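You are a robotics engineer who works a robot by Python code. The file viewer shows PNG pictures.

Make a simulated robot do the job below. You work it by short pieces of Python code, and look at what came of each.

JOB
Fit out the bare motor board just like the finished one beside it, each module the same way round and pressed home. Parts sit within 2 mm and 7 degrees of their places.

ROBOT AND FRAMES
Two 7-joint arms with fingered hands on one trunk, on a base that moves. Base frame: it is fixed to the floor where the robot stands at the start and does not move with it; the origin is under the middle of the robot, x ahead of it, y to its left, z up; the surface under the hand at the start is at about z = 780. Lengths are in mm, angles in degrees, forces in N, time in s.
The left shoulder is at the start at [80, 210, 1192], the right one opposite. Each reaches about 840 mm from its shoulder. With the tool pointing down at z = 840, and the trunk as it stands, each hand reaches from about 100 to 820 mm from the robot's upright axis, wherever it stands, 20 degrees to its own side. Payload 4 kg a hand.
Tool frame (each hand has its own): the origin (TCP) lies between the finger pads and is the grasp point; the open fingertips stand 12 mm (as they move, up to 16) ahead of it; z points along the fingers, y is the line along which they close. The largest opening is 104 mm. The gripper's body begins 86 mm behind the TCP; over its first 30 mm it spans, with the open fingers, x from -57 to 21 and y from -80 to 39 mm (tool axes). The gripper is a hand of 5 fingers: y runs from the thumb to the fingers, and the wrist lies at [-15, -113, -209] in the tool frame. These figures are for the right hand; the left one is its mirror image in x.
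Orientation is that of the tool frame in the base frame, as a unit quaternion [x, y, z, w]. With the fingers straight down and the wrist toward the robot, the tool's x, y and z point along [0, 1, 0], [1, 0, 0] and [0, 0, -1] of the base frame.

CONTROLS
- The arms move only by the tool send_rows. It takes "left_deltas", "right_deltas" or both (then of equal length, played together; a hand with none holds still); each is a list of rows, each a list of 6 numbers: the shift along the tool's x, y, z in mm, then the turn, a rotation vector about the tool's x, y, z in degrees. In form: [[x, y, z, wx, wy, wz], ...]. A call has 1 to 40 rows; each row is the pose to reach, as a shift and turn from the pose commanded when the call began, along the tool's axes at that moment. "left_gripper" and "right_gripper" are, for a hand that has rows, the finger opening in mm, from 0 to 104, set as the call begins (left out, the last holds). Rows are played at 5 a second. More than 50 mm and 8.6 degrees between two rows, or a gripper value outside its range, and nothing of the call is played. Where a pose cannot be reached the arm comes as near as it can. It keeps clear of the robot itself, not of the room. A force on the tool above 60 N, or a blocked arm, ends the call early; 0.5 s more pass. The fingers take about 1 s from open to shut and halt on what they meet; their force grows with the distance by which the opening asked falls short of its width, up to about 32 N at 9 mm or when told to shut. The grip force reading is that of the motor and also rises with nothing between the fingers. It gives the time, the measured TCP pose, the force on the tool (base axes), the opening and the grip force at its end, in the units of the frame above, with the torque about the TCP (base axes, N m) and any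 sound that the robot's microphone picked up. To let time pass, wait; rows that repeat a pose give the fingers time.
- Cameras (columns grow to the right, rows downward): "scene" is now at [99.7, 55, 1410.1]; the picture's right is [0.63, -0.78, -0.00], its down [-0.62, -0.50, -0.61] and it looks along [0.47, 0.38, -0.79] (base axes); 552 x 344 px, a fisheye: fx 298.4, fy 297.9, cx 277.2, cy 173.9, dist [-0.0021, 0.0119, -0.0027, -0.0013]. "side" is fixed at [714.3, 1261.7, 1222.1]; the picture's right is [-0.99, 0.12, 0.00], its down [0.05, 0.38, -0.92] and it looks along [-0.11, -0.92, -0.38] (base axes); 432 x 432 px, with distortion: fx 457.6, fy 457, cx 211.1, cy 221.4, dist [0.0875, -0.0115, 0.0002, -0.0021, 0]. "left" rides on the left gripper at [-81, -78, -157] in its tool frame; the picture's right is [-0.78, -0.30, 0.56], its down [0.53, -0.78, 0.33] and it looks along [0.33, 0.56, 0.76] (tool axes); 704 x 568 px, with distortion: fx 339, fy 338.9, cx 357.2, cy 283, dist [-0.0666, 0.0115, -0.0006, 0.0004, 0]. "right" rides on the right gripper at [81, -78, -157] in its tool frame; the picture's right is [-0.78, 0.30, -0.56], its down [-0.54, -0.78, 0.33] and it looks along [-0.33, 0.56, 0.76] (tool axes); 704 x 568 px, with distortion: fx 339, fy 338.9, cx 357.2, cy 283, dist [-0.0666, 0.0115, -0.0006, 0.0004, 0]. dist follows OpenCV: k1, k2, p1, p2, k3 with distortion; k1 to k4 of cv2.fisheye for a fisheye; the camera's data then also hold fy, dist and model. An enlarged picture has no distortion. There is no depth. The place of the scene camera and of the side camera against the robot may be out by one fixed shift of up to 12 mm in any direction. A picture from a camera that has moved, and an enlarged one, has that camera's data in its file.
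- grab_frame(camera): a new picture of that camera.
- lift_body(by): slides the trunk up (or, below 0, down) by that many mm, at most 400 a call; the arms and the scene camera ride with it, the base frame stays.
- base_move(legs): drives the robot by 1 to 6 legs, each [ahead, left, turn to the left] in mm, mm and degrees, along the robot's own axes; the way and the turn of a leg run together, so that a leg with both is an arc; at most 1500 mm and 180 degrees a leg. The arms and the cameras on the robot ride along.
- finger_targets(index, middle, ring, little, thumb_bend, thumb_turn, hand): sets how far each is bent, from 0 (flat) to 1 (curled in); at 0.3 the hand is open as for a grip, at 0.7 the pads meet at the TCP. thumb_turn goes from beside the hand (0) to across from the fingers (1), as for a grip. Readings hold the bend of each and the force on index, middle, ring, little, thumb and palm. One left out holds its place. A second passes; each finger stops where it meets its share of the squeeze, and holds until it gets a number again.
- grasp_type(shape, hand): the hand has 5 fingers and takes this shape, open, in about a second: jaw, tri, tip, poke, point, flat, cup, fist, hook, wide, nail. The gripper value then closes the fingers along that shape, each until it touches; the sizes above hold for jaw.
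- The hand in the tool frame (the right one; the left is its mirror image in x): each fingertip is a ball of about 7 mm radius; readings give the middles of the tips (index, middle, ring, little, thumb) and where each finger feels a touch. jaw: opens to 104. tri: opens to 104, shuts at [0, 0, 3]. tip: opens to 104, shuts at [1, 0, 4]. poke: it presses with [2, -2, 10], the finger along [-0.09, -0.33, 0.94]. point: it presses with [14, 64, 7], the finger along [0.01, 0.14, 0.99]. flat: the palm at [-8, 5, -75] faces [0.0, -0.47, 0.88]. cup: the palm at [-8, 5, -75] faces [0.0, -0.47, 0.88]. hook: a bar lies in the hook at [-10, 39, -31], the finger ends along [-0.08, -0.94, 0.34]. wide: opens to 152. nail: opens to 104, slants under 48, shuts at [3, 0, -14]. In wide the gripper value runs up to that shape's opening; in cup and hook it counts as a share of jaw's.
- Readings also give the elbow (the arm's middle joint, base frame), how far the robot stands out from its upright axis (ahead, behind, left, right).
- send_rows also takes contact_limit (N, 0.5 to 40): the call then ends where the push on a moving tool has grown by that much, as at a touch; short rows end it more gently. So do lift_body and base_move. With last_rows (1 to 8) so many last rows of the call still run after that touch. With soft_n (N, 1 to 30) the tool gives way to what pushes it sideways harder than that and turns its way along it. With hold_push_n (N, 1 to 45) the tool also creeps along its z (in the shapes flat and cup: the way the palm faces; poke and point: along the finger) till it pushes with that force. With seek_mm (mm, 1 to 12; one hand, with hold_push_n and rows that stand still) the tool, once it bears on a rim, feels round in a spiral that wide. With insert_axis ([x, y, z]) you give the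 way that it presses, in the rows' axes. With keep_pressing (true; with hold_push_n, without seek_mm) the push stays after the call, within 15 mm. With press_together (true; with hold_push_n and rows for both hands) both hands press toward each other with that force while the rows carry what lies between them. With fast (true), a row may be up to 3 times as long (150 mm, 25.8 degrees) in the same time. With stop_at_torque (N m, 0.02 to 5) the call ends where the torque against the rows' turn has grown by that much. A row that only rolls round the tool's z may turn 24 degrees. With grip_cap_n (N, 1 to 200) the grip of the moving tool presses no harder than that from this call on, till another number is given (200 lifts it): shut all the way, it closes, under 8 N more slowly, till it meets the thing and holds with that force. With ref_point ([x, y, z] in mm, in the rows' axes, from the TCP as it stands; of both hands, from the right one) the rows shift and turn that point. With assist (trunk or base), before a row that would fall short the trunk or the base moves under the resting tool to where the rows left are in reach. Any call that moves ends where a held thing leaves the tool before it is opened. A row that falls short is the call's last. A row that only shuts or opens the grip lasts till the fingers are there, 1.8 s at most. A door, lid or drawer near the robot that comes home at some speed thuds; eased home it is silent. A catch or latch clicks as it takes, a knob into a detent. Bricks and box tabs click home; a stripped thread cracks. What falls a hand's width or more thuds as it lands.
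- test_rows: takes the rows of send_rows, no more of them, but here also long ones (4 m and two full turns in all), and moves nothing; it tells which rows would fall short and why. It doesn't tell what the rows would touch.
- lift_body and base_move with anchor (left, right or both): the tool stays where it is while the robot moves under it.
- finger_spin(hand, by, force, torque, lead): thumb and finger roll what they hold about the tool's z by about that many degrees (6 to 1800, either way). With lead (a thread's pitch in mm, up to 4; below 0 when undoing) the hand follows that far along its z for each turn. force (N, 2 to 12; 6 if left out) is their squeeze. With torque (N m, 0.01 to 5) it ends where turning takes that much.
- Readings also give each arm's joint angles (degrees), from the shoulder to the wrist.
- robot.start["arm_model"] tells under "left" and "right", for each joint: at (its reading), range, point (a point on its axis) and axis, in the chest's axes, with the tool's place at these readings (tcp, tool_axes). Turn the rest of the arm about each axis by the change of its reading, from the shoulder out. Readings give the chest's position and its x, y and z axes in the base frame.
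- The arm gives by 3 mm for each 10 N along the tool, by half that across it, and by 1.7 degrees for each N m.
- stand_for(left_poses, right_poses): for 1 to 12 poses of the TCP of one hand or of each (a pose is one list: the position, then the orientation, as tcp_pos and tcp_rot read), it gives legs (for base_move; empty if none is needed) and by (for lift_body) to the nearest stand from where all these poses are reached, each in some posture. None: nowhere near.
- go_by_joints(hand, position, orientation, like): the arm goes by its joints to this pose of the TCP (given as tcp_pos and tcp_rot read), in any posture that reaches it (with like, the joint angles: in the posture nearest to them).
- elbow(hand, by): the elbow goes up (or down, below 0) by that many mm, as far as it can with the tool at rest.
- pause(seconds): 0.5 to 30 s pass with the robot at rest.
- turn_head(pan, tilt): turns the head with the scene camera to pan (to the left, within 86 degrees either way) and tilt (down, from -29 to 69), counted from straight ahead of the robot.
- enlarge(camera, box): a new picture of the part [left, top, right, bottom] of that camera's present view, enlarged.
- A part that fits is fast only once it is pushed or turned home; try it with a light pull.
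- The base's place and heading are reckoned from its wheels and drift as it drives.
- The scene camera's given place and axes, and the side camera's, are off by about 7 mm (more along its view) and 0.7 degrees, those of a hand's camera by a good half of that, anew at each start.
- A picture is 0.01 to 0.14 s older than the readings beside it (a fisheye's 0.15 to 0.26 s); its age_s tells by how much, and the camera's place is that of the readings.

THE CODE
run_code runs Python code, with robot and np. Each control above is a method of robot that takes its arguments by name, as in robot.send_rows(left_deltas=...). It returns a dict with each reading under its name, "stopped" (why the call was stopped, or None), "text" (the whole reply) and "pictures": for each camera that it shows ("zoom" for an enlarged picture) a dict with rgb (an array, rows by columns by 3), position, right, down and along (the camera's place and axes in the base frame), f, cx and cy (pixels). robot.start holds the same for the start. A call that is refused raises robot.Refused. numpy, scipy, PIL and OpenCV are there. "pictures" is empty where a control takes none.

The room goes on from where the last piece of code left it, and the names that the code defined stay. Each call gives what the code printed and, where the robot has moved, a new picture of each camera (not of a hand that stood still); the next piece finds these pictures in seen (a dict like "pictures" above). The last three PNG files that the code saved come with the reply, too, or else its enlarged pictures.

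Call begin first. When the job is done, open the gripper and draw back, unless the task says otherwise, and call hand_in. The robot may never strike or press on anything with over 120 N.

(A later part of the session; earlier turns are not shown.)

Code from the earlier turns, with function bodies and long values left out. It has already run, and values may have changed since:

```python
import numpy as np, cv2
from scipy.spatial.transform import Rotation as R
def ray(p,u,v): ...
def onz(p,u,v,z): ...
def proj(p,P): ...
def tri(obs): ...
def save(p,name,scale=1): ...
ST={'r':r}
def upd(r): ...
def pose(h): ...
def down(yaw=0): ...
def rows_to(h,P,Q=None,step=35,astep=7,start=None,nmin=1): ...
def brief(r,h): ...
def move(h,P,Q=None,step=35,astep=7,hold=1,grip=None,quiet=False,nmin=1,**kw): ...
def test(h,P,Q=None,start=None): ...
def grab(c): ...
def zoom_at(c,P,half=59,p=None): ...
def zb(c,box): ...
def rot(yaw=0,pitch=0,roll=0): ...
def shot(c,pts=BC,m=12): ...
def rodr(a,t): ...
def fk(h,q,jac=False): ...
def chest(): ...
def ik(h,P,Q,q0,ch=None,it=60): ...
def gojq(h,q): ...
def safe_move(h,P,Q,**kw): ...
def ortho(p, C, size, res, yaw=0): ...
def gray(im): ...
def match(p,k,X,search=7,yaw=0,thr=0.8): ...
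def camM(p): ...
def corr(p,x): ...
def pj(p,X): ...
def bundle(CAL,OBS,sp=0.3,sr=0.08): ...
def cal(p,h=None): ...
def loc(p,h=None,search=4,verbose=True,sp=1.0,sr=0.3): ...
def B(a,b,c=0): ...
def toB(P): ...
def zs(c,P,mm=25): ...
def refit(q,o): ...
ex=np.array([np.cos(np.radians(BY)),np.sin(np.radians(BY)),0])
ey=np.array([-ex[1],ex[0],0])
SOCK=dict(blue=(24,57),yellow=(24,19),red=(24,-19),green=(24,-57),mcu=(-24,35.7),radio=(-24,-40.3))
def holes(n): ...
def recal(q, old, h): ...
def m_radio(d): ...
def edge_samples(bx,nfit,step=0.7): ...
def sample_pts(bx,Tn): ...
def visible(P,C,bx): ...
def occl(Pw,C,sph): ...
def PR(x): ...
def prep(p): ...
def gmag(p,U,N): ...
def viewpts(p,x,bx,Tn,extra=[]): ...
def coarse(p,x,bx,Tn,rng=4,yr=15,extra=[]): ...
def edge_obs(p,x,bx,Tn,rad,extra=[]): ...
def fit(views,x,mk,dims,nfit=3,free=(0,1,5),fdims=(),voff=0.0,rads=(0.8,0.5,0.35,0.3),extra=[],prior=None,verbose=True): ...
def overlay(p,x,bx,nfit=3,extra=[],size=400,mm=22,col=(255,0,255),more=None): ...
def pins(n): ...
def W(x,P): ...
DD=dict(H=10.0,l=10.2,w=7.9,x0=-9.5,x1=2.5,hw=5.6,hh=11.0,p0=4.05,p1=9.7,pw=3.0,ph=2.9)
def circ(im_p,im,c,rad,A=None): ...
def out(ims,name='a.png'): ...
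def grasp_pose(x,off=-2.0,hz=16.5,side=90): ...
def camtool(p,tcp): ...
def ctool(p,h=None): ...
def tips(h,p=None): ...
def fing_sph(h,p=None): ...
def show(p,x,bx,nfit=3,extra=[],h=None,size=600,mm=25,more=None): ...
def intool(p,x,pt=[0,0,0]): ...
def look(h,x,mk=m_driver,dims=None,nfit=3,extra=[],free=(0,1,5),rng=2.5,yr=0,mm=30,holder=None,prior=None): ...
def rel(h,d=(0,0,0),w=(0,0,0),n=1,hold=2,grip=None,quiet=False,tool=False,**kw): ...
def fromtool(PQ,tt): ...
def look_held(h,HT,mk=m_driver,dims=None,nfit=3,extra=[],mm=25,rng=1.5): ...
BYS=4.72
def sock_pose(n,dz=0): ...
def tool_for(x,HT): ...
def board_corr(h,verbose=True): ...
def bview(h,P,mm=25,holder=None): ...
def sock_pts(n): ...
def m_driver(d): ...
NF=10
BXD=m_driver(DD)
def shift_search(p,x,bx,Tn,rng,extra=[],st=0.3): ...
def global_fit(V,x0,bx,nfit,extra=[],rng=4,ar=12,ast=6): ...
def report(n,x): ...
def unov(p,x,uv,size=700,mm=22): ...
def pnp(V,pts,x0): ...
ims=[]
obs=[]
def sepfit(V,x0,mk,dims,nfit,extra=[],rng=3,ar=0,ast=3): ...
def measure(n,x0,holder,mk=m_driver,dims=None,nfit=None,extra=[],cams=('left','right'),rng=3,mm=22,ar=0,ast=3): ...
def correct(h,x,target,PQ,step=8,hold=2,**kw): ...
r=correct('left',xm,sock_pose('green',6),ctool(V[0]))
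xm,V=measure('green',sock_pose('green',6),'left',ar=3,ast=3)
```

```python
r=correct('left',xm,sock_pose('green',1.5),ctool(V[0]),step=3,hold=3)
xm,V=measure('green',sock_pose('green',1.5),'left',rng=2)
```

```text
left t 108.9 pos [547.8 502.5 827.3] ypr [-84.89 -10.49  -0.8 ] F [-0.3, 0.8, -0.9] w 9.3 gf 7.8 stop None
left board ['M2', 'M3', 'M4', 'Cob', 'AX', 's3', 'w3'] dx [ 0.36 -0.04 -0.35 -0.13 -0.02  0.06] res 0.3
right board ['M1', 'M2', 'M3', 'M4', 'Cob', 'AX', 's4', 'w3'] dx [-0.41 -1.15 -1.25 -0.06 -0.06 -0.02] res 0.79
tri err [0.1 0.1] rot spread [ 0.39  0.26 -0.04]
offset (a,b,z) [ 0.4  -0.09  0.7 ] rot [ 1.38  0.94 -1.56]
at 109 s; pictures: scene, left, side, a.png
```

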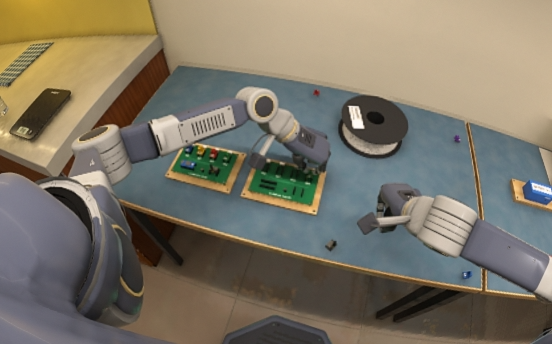

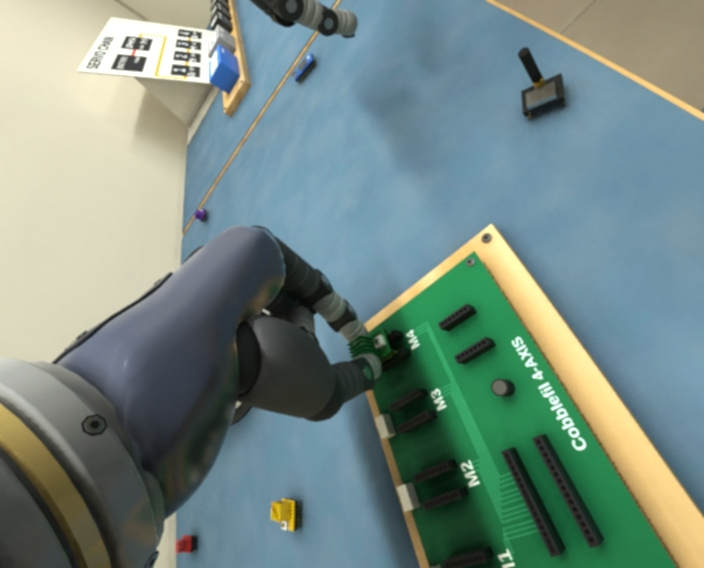

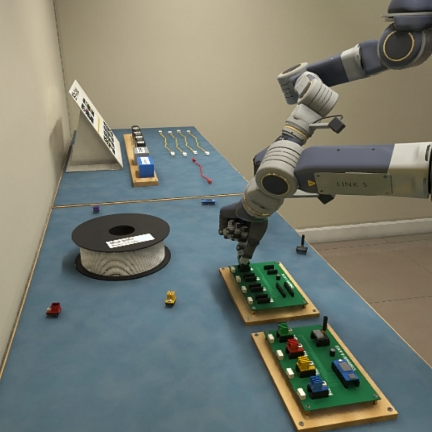

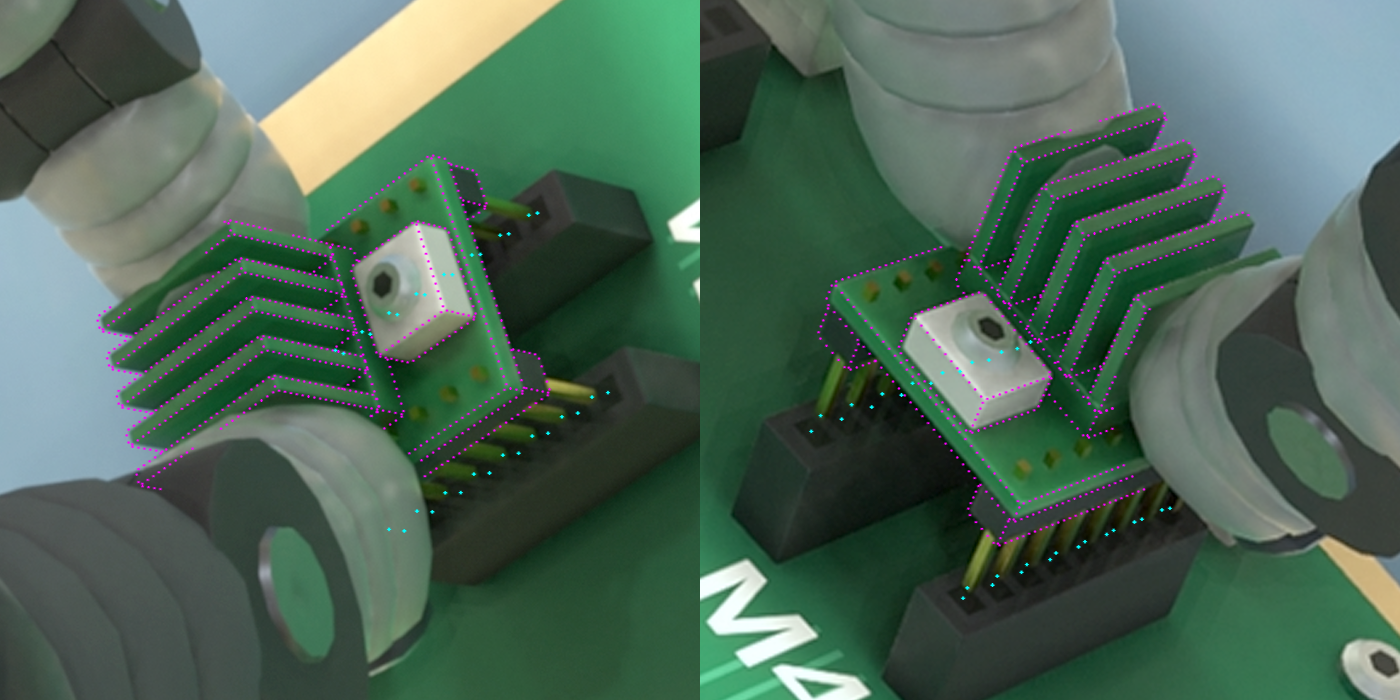

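```python
tg=sock_pose('green',-2.5)
r=rel('left',-0.4*ex+0.1*ey,[-0.5,-0.4,0.7],hold=2)
r=rel('left',[0,0,-3.2],n=4,hold=2,contact_limit=5); print(r['text'][:600])
xm,V=measure('green',sock_pose('green',-1.5),'left',rng=2.5,ar=3)
```

```text
left t 109.6 pos [547.5 502.3 827.8] ypr [-84.1  -11.08  -0.93] F [0.1, 1.7, 0.6] w 9.3 gf 8.3 stop None
left t 111.0 pos [549.  502.5 826.8] ypr [-84.1  -10.97  -0.93] F [0.2, 0.4, 2.2] w 9.4 gf 8.4 stop None
t: 111.0
left_tcp_pos: [549.0, 502.5, 826.8]
left_tcp_rot: [0.994, 0.052, 0.095, 0.013]
left_force: [0.2, 0.4, 2.2]
left_mean force: [0.24, 0.29, 1.88]
left_wrist_torque: [0.0, 0.04, -0.04]
left_width: 9.4
left_finger_force: 8.4
left_shape: tip
left_bend: [0.68, 1.0, 1.0, 1.0, 0.67, 1.0]
left_finger forces: [7.6, 0.0, 0.1, 0.1, 8.1, 0.0]
left_fingertips: [[-1.0, 10.6, 2.9], [8.4, -2.5, -57.9], [25.4, -5.6, -64.9], [37.4, -5.4, -71.5], [0.2, -10.4, 2.7]]
left_touch: [[-1.2, 4.9, 2.6], -, -, -, [-1.6, -5.9, 2.7]]
left_joint angles: [45.0, 63.8, -93.2, 80.1, 92.0, -50.8, -62.1]
left_elbow: [282.5
left board ['M2', 'M3', 'M4', 'Cob', 'AX', 's3', 'w3'] dx [ 0.43 -0.69  0.56 -0.01 -0.01  0.11] res 0.28
right board ['M1', 'M2', 'M3', 'M4', 'Cob', 'AX', 's4', 'w3'] dx [-0.61 -1.15 -1.29 -0.05 -0.03 -0.01] res 0.63
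tri err [0.11 0.11] rot spread [ 0.33  0.08 -0.  ]
offset (a,b,z) [ 0.01 -0.07  0.07] rot [ 0.35  1.25 -0.72]
at 111 s; pictures: scene, side, a.png
```

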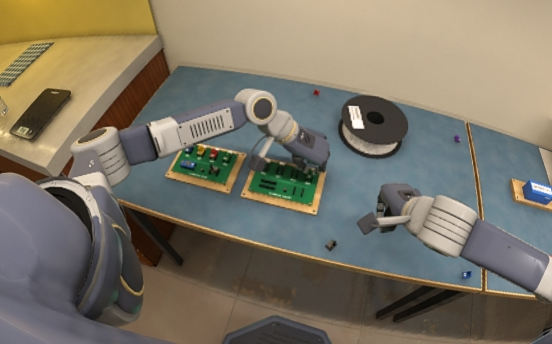

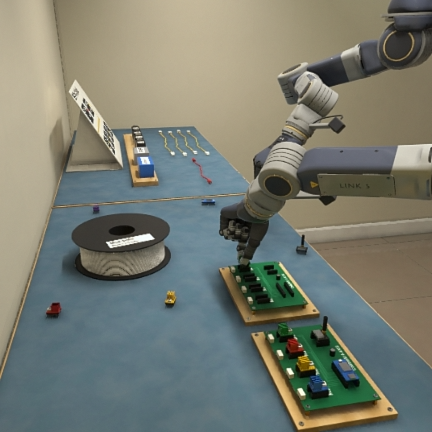

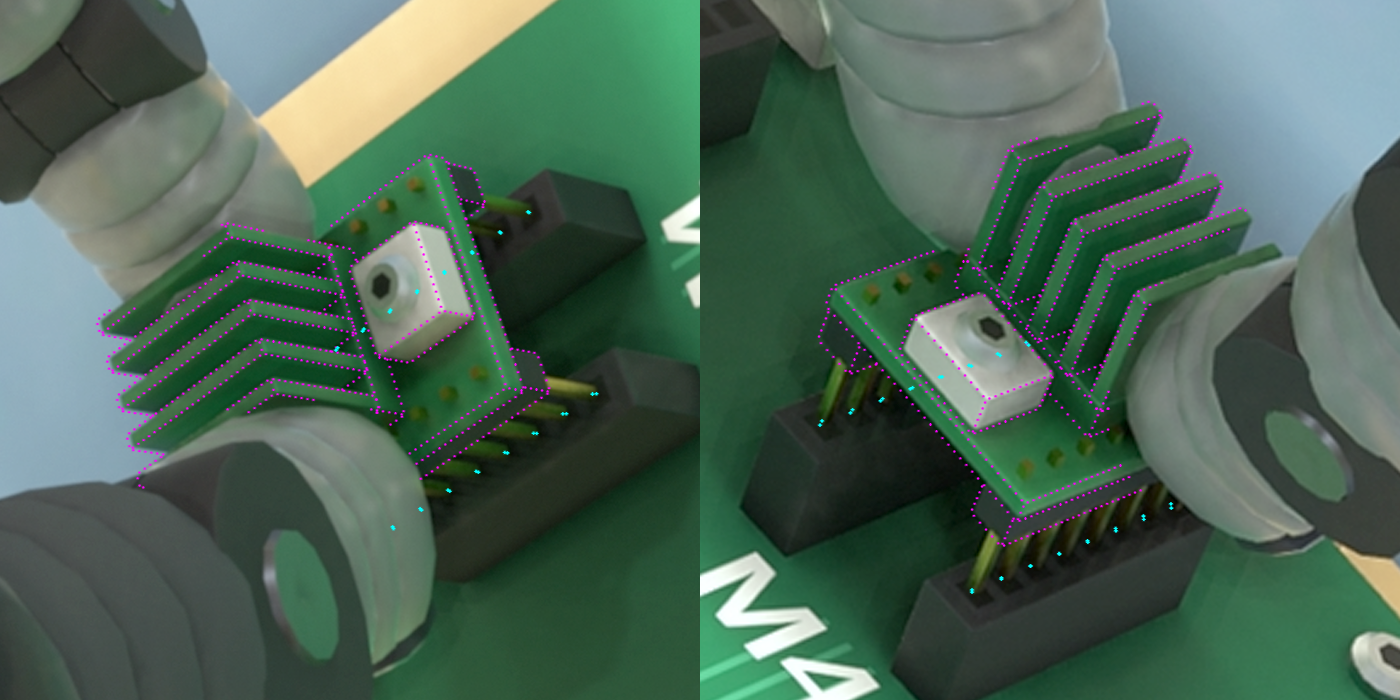

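```python
for i in range(2):
    r=rel('left',[0,0,-1.5],n=2,hold=3,contact_limit=8); print(r.get('left_mean force'),r['left_fingertips'][0],r['left_fingertips'][4],[l for l in r['text'].split('\n') if 'sound' in l or 'click' in l])
xm,V=measure('green',sock_pose('green',-1.5),'left',rng=2.5,ar=3)
```

```text
left t 112.2 pos [549.5 502.7 824.8] ypr [-84.01 -10.98  -1.15] F [1.6, -0.8, 3.6] w 9.9 gf 8.2 stop None
[0.52, -0.02, 3.14] [-1.1, 10.0, 4.5] [-0.4, -10.3, 1.9] []
left t 113.4 pos [549.  502.7 824.7] ypr [-84.01 -10.98  -1.15] F [0.0, 0.9, 4.8] w 9.9 gf 7.8 stop None
[0.9, 0.1, 4.7] [-1.2, 11.1, 3.2] [-0.4, -10.3, 1.9] []
left board ['M2', 'M3', 'M4', 'Cob', 'AX', 'w3'] dx [-0.67 -0.73 -0.14  0.05 -0.16  0.06] res 0.29
right board ['M1', 'M2', 'M3', 'M4', 'Cob', 'AX', 's4', 'w3'] dx [-0.6  -1.18 -1.33 -0.05 -0.02 -0.02] res 0.61
tri err [0.09 0.09] rot spread [ 0.39 -0.05 -0.15]
offset (a,b,z) [-0.29 -0.06 -1.16] rot [ 0.02  4.88 -0.72]
at 113 s; pictures: scene, side, a.png
```

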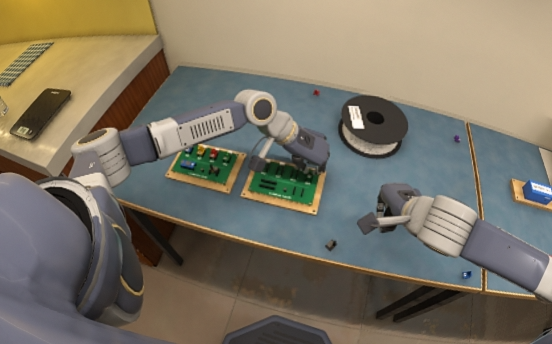

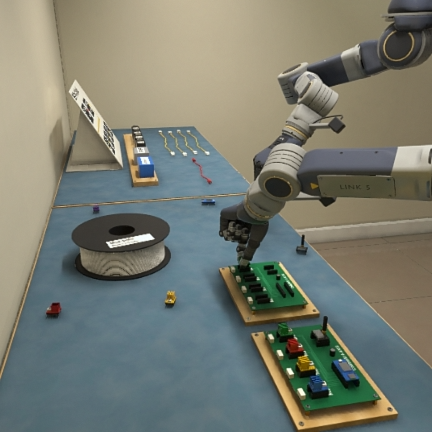

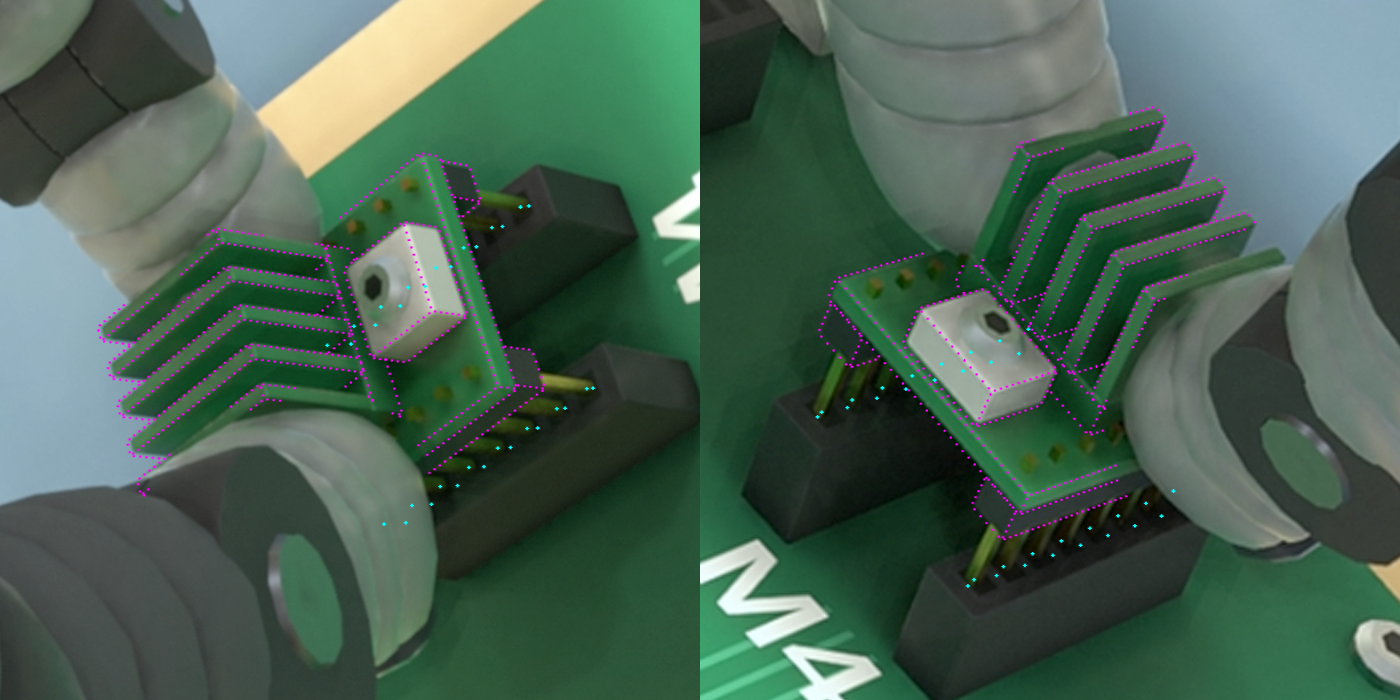

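```python
tg=sock_pose('green',-2.6)
r=correct('left',xm,tg,ctool(V[0]),step=1,hold=3,contact_limit=8); print(r.get('left_mean force'))
xm,V=measure('green',sock_pose('green',-2),'left',rng=2.5,ar=3)
```

```text
left t 114.6 pos [547.5 502.7 824.8] ypr [-83.45 -15.95  -1.17] F [0.9, 0.0, 4.8] w 8.9 gf 8.0 stop None
[1.27, 0.55, 5.73]
left board ['M2', 'M3', 'M4', 'Cob', 'AX', 's3', 'w3'] dx [ 1.38  0.77  0.49 -0.11 -0.01 -0.07] res 0.19
right board ['M1', 'M2', 'M3', 'M4', 'Cob', 'AX', 's1', 's4', 'w3'] dx [-0.45 -1.07 -1.03 -0.01 -0.07 -0.02] res 0.47
tri err [0.13 0.13] rot spread [ 0.4   0.25 -0.18]
offset (a,b,z) [-0.4  -0.03 -1.61] rot [-0.08  0.55 -1.05]
at 115 s; pictures: scene, left, side, a.png
```

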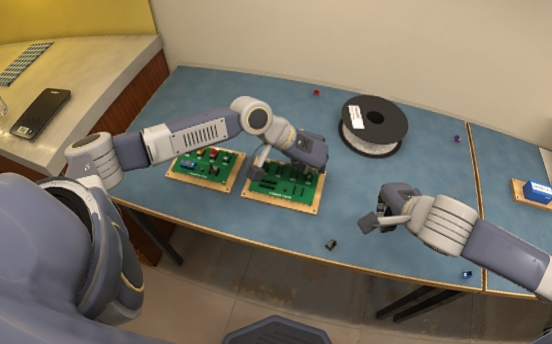

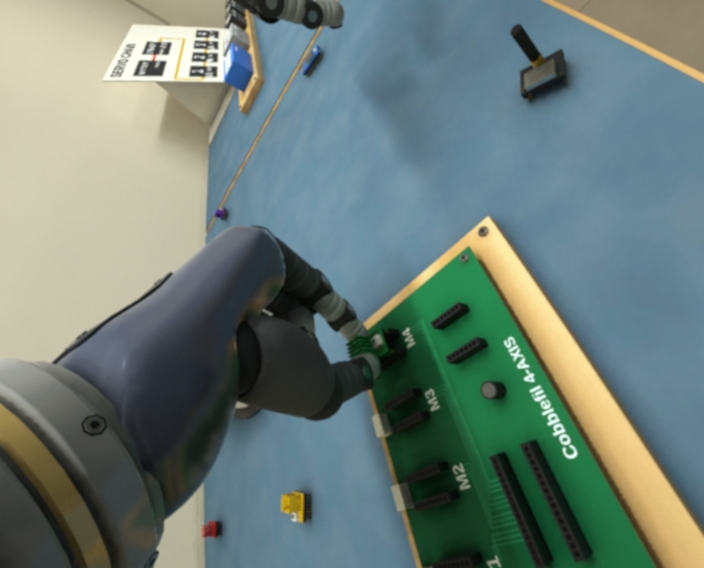

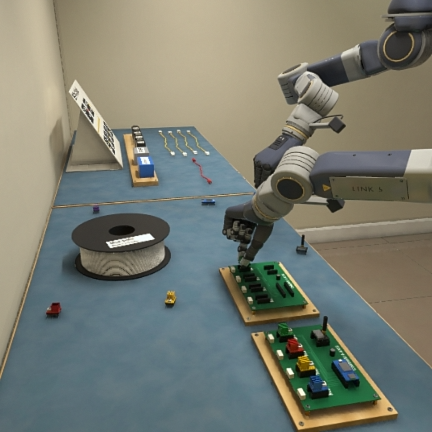

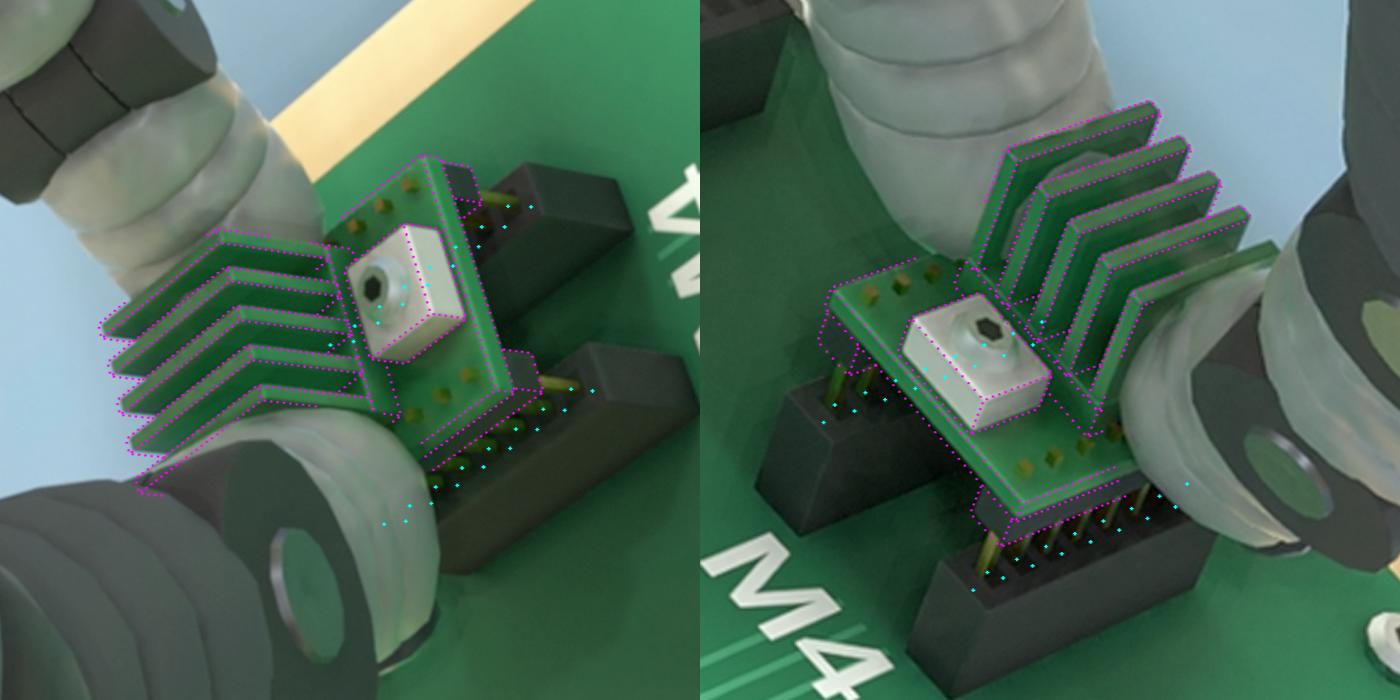

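```python
def sounds(r): return [l for l in r['text'].split('\n') if any(w in l.lower() for w in('sound','click','heard','microphone','thud','crack'))]
for i in range(3):
    r=rel('left',np.array([0,0,-1.5])+0.2*ex,n=2,hold=3,contact_limit=8); print(r.get('left_mean force'),r['left_fingertips'][0],r['left_fingertips'][4],sounds(r))
xm,V=measure('green',sock_pose('green',-3.5),'left',rng=2.5,ar=3)
```

```text
left t 115.8 pos [548.3 502.3 824. ] ypr [-83.33 -15.97  -1.15] F [0.0, 1.3, 6.4] w 8.9 gf 8.0 stop None
[1.23, 0.93, 6.86] [-1.2, 11.1, 3.2] [0.0, -10.9, 3.1] []
left t 117.0 pos [548.4 502.7 822.7] ypr [-83.33 -15.97  -1.15] F [1.4, 1.1, 8.2] w 8.9 gf 8.3 stop None
[1.69, 1.32, 7.69] [-1.5, 11.0, 4.1] [0.0, -10.9, 1.7] []
left t 118.2 pos [548.6 502.4 822.2] ypr [-83.33 -15.97  -1.15] F [1.8, 1.6, 8.4] w 9.0 gf 8.0 stop None
[2.02, 1.73, 8.63] [-1.5, 11.0, 4.1] [0.0, -10.9, 1.7] []
left board ['M2', 'M3', 'M4', 'Cob', 'AX', 'w3'] dx [-0.81 -0.16  0.06 -0.04  0.    0.01] res 0.18
right board ['M1', 'M2', 'M3', 'M4', 'Cob', 'AX', 's4', 'w3'] dx [-0.36 -1.12 -1.01 -0.03 -0.08 -0.02] res 0.45
tri err [0.05 0.05] rot spread [ 0.34 -0.2  -0.31]
offset (a,b,z) [-0.57  0.02 -2.81] rot [ 1.1  10.12 -0.79]
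at 118 s; pictures: scene, side, a.png
```

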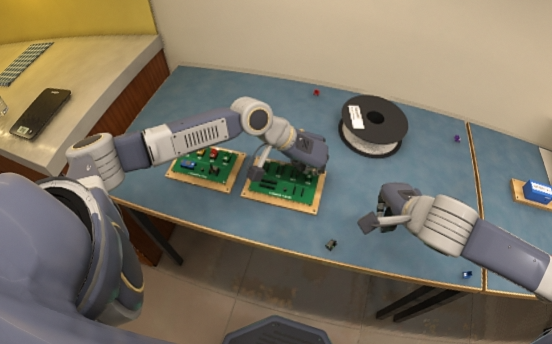

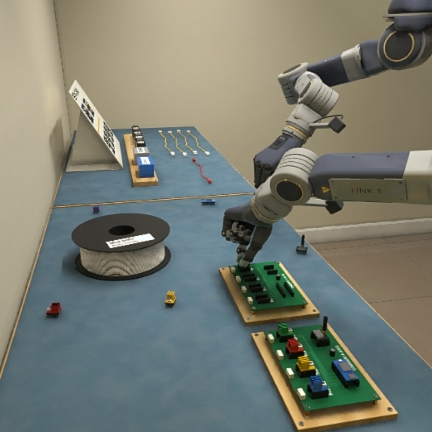

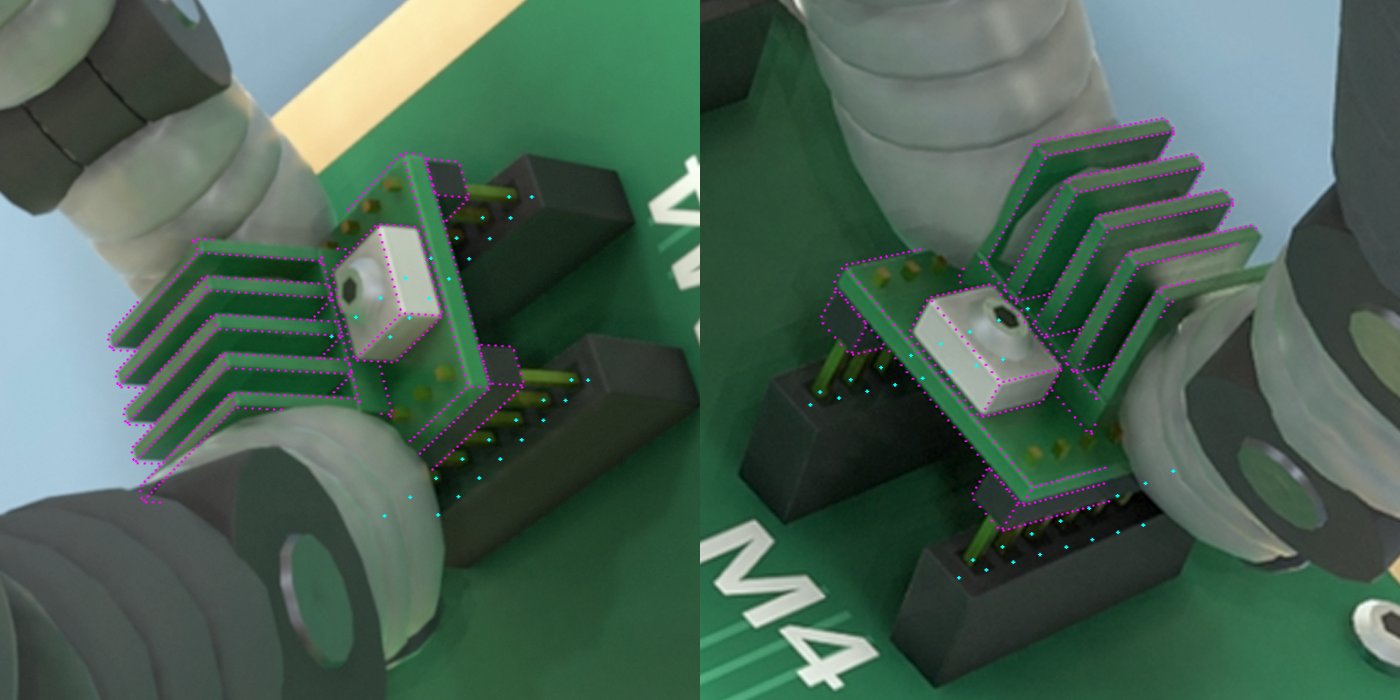

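```python
for i in range(3):
    r=rel('left',[0,0,2.0],n=2,hold=3); f=r.get('left_mean force'); print(f)
    if f[2]<1.5: break
xm,V=measure('green',xm,'left',rng=2.5,ar=3)
```

```text
left t 119.3 pos [548.4 502.7 822.6] ypr [-83.33 -15.97  -1.15] F [2.7, 0.6, 6.2] w 8.9 gf 7.8 stop None
[1.85, 0.62, 6.31]
left t 120.4 pos [548.4 502.5 823. ] ypr [-83.44 -16.08  -1.16] F [1.3, 1.1, 4.4] w 9.3 gf 8.5 stop None
[1.97, 0.79, 4.18]
left t 121.5 pos [548.  502.3 824.2] ypr [-83.59 -15.96  -1.3 ] F [3.0, -0.8, 2.3] w 9.2 gf 7.8 stop None
[2.21, -0.43, 1.7]
left board ['M2', 'M3', 'M4', 'Cob', 'AX', 's3', 'w3'] dx [ 0.44 -0.2   0.22 -0.03  0.07  0.02] res 0.17
right board ['M1', 'M2', 'M3', 'M4', 'Cob', 'AX', 's4', 'w3'] dx [-0.48 -1.19 -1.04 -0.03 -0.06 -0.02] res 0.53
tri err [0.06 0.06] rot spread [ 0.42 -0.14 -0.25]
offset (a,b,z) [-0.47 -0.01 -2.92] rot [1.14 2.79 0.25]
at 122 s; pictures: scene, side, a.png
```

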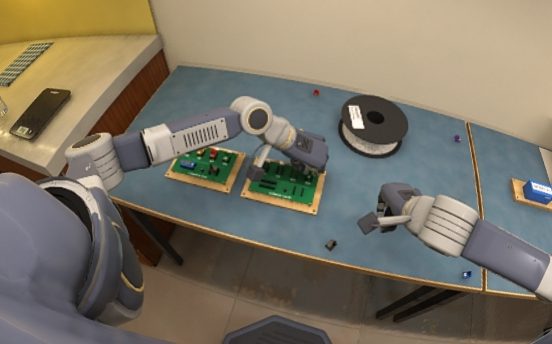

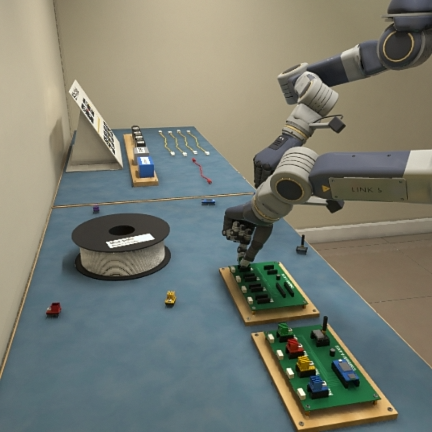

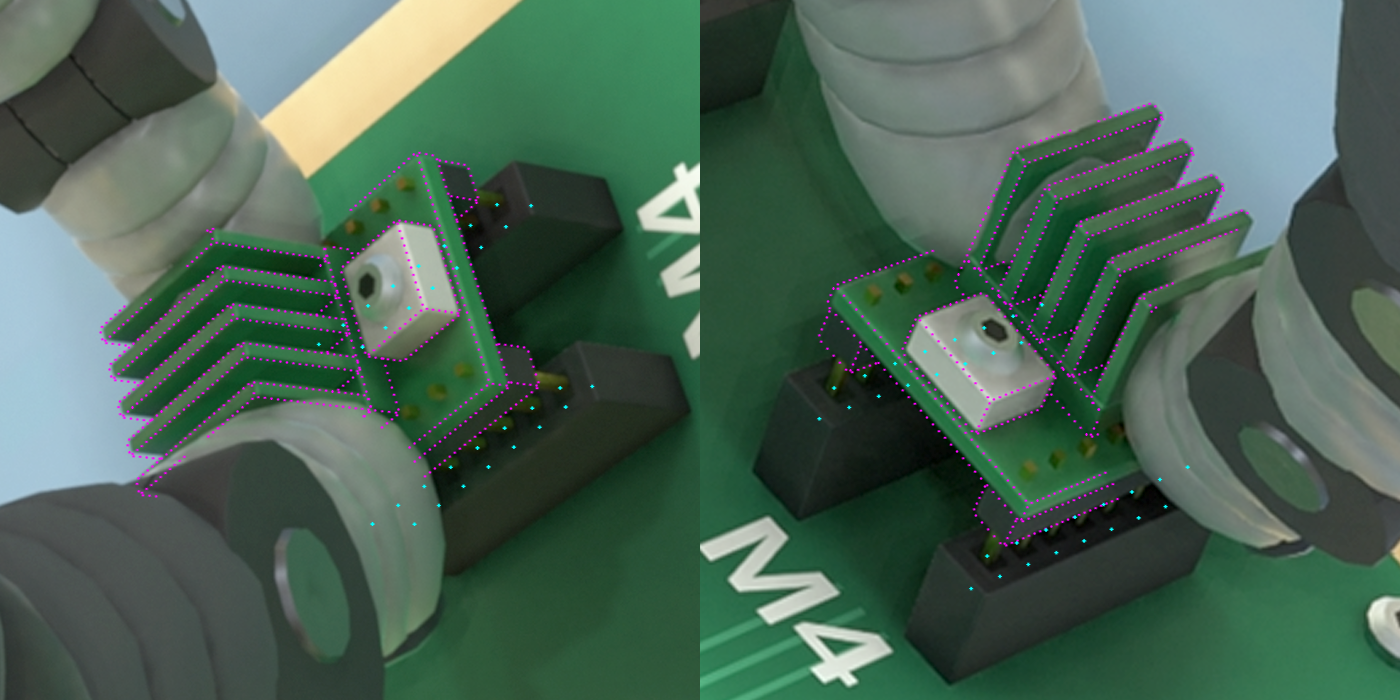

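```python
r=rel('left',0.8*ex+[0,0,0.8],hold=2); print(r.get('left_mean force'))
r=rel('left',hold=4,grip=22)
r=rel('left',[0,0,25],n=3,hold=2)
xm,V=measure('green',xm,'left',rng=2.5,ar=3)
```

```text
left t 122.2 pos [548.8 502.8 823.2] ypr [-83.43 -15.72  -1.06] F [0.1, -0.8, 0.2] w 9.2 gf 8.0 stop None
[0.3, -0.73, 0.77]
left t 124.2 pos [549.1 503.1 823.1] ypr [-83.32 -15.83  -1.04] F [0.2, -0.1, -0.6] w 22.4 gf 0.1 stop None
left t 125.3 pos [549.6 501.3 848.2] ypr [-83.32 -15.83  -1.04] F [0.4, -0.6, -0.3] w 22.4 gf 0.0 stop None
left board ['M1', 'M2', 'M3', 'M4', 'Cob', 'AX', 's3', 'w3'] dx [ 0.22 -0.39  0.26  0.04  0.   -0.05] res 0.22
right board ['M1', 'M2', 'M3', 'M4', 'Cob', 'AX', 's4', 'w3'] dx [-0.38 -1.12 -1.11 -0.04 -0.08 -0.02] res 0.63
tri err [0.08 0.08] rot spread [0.   0.12 0.01]
offset (a,b,z) [-0.2  -0.04 -2.87] rot [0.91 3.06 0.13]
at 125 s; pictures: scene, left, side, a.png
```

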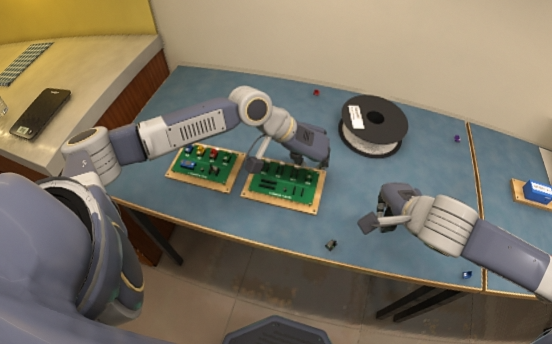

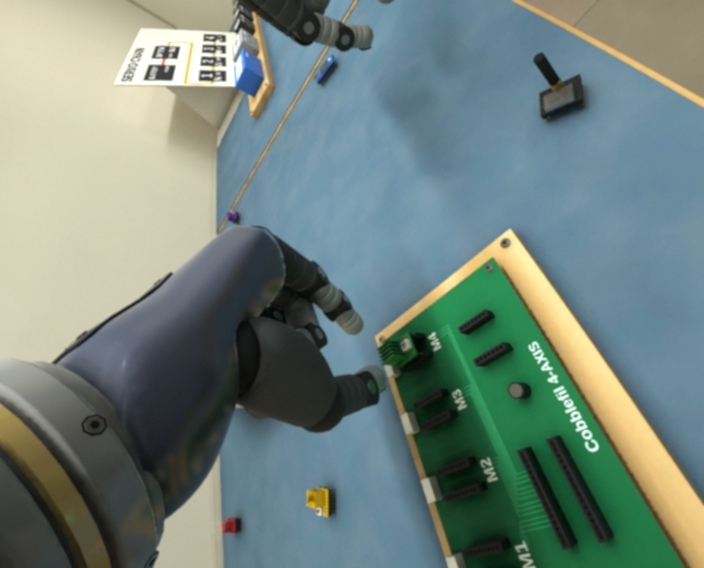

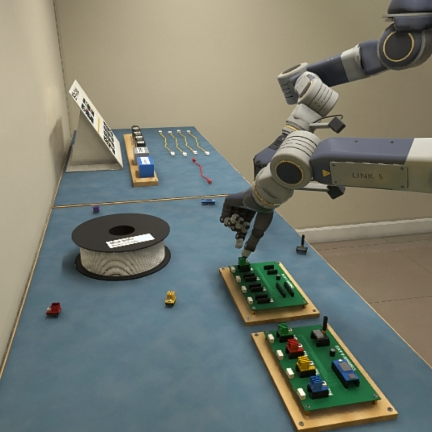

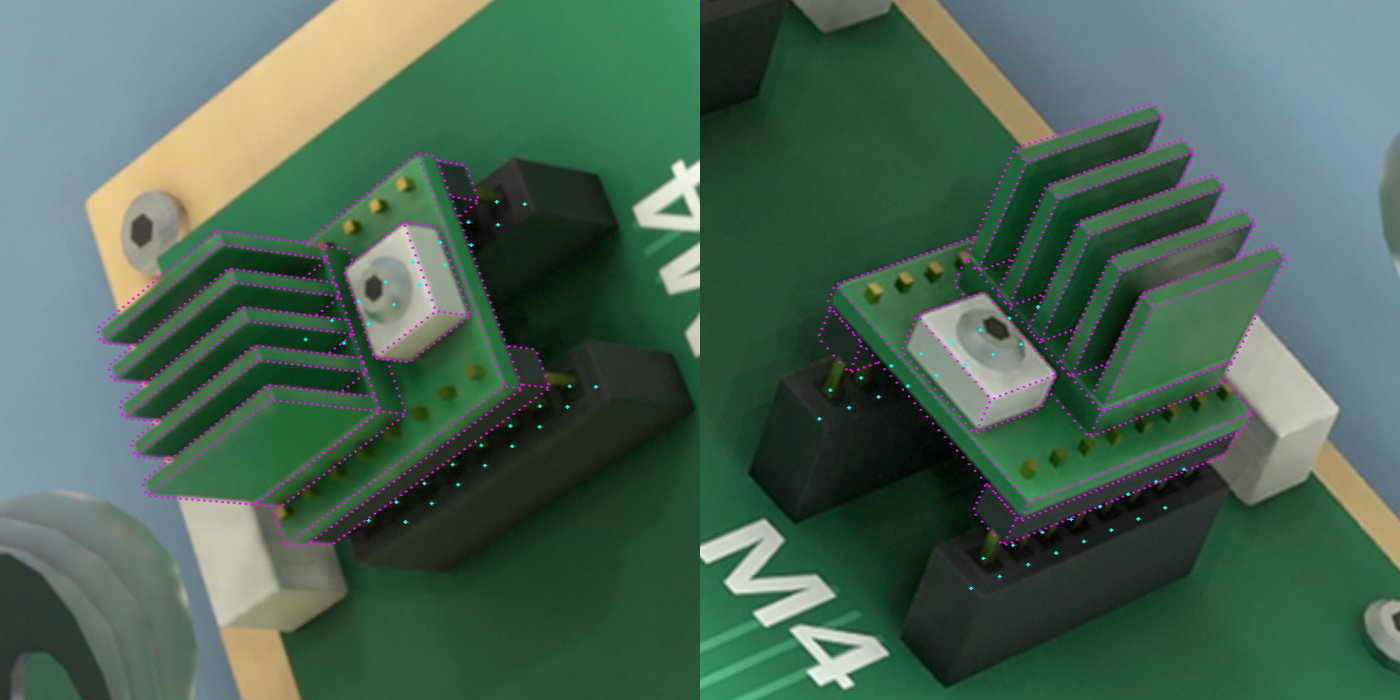

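```python
r=move('left',B(*SOCK['green'],65),rot(BYS-90),hold=1)
r=upd(robot.grasp_type(shape='poke',hand='left')); print(r['left_fingertips'],r['left_bend'],r['left_width'])
v=bview('left',pose('left')[0],35); vr=bview('right',pose('left')[0],45)
P,Q=ctool(v); tp=P+Q.apply(r['left_fingertips'][0])
def ballpts(p,t,rad=7):
    d=t-p['position']; d/=np.linalg.norm(d); a=np.cross(d,[0,1,0.1]); a/=np.linalg.norm(a); b=np.cross(d,a)
    return np.array([t+rad*(np.cos(u)*a+np.sin(u)*b) for u in np.linspace(0,6.283,24,endpoint=False)])
def dots(p,pts):
    im=p['rgb'].copy()
    for u in pj(p,pts): cv2.circle(im,(int(u[0]*16),int(u[1]*16)),20,(0,255,255),-1,cv2.LINE_AA,4)
    return im
out([dots(p,ballpts(p,tp)) for p in(v,vr)])
```

```text
left t 126.5 pos [541.6 504.6 874.4] ypr [-85.53   0.     0.11] F [-0.6, 0.7, 0.3] w 22.4 gf 0.1 stop None
[[-1.7, 3.9, 4.1], [9.2, -2.5, -44.9], [25.4, -7.7, -48.7], [38.4, -8.6, -55.8], [-10.9, -0.3, -37.7]] [0.7, 0.91, 0.92, 0.92, 1.0, 0.94] 0.0
left board ['M1', 'M2', 'M3', 'M4', 'Cob', 'AX', 's3', 's4', 'w3'] dx [ 0.09 -0.33 -0.5  -0.01  0.04 -0.04] res 0.09
right board ['M1', 'M2', 'M3', 'M4', 'Cob', 'AX', 's4', 'w3'] dx [-0.33 -1.16 -0.88 -0.03 -0.1  -0.02] res 0.55
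at 128 s; pictures: scene, left, side, a.png
```

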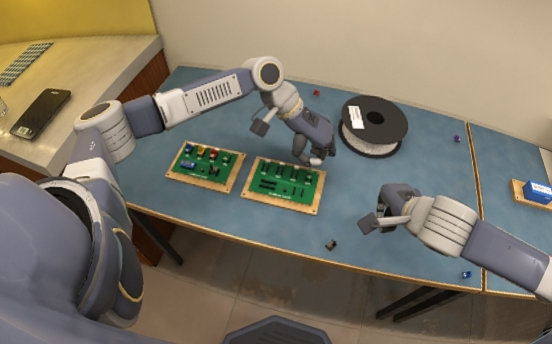

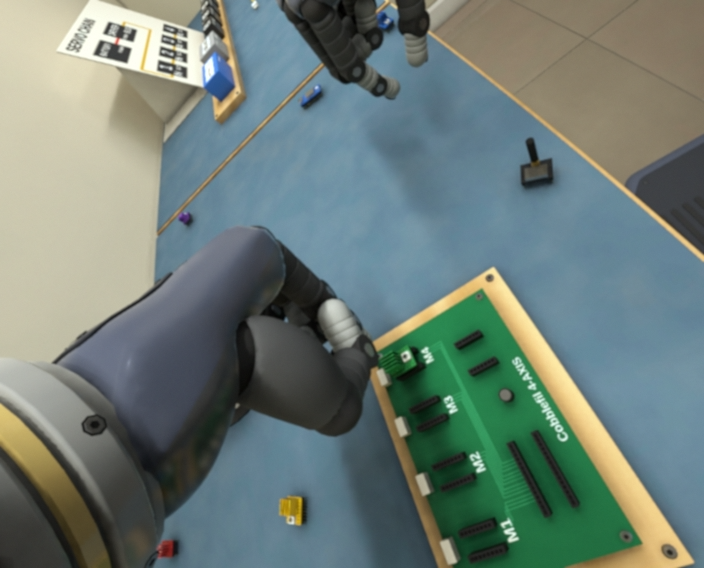

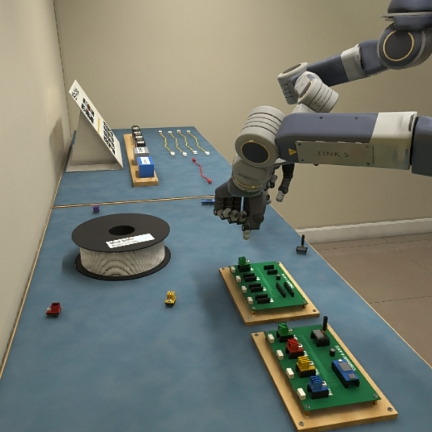

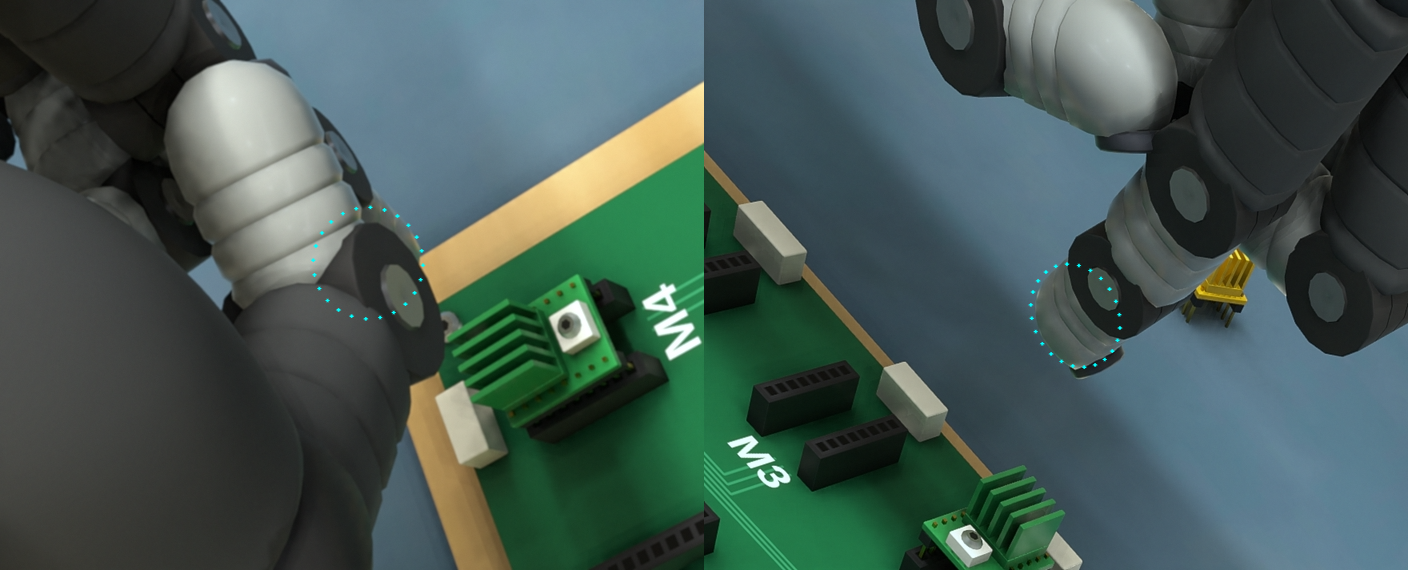

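```python
def poke_rot(h,yaw):
    a=np.array([0.09 if h=='left' else -0.09,-0.33,0.94]); a/=np.linalg.norm(a); a[0]*=0.5; a/=np.linalg.norm(a)
    w=np.cross(a,[0,0,1]); return rot(yaw)*R.from_rotvec(w/np.linalg.norm(w)*np.arccos(a[2]))
def ball(h,v=None):
    P,Q=ctool(v) if v is not None else pose(h); return P+Q.apply(ST['r'][h+'_fingertips'][0])
Qp=poke_rot('left',BYS-90); tipl=np.array(ST['r']['left_fingertips'][0])
tgt=W(xm,[0,0,21])+[0,0,7+5]
r=safe_move('left',tgt+[0,0,15]-Qp.apply(tipl),Qp,hold=1)
r=move('left',tgt-Qp.apply(tipl),Qp,hold=2,step=6)
xm,V=measure('green',xm,'left',rng=1.5,cams=('right',))
v=bview('left',tgt,30); b=ball('left',v); t,M=PR(xm); print('ball in module',(b-t)@M)
out([dots(p,ballpts(p,b)) for p in(v,V[0])],'b.png')
```

```text
left t 129.3 pos [547.5 508.3 856.9] ypr [-84.95   0.99 -19.52] F [0.3, -0.3, -0.3] w 0.0 gf 0.1 stop None
left t 130.4 pos [545.9 508.1 843.1] ypr [-84.95   1.   -19.4 ] F [0.3, -0.2, 0.3] w 0.0 gf 0.1 stop None
right board ['M1', 'M2', 'M3', 'M4', 'Cob', 'AX', 'w3'] dx [-0.85 -1.07 -0.77  0.02 -0.02 -0.01] res 0.21
tri err [0] rot spread [-0. -0.  0.]
offset (a,b,z) [ 2.07  1.25 -5.12] rot [0.95 2.76 0.11]
left board ['M2', 'M3', 'M4', 'Cob', 'AX', 'w3'] dx [0.21 0.31 0.19 0.02 0.04 0.02] res 0.04
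ball in module [ 1.93 -2.41 35.74]
at 130 s; pictures: scene, left, side, a.png, b.png
```

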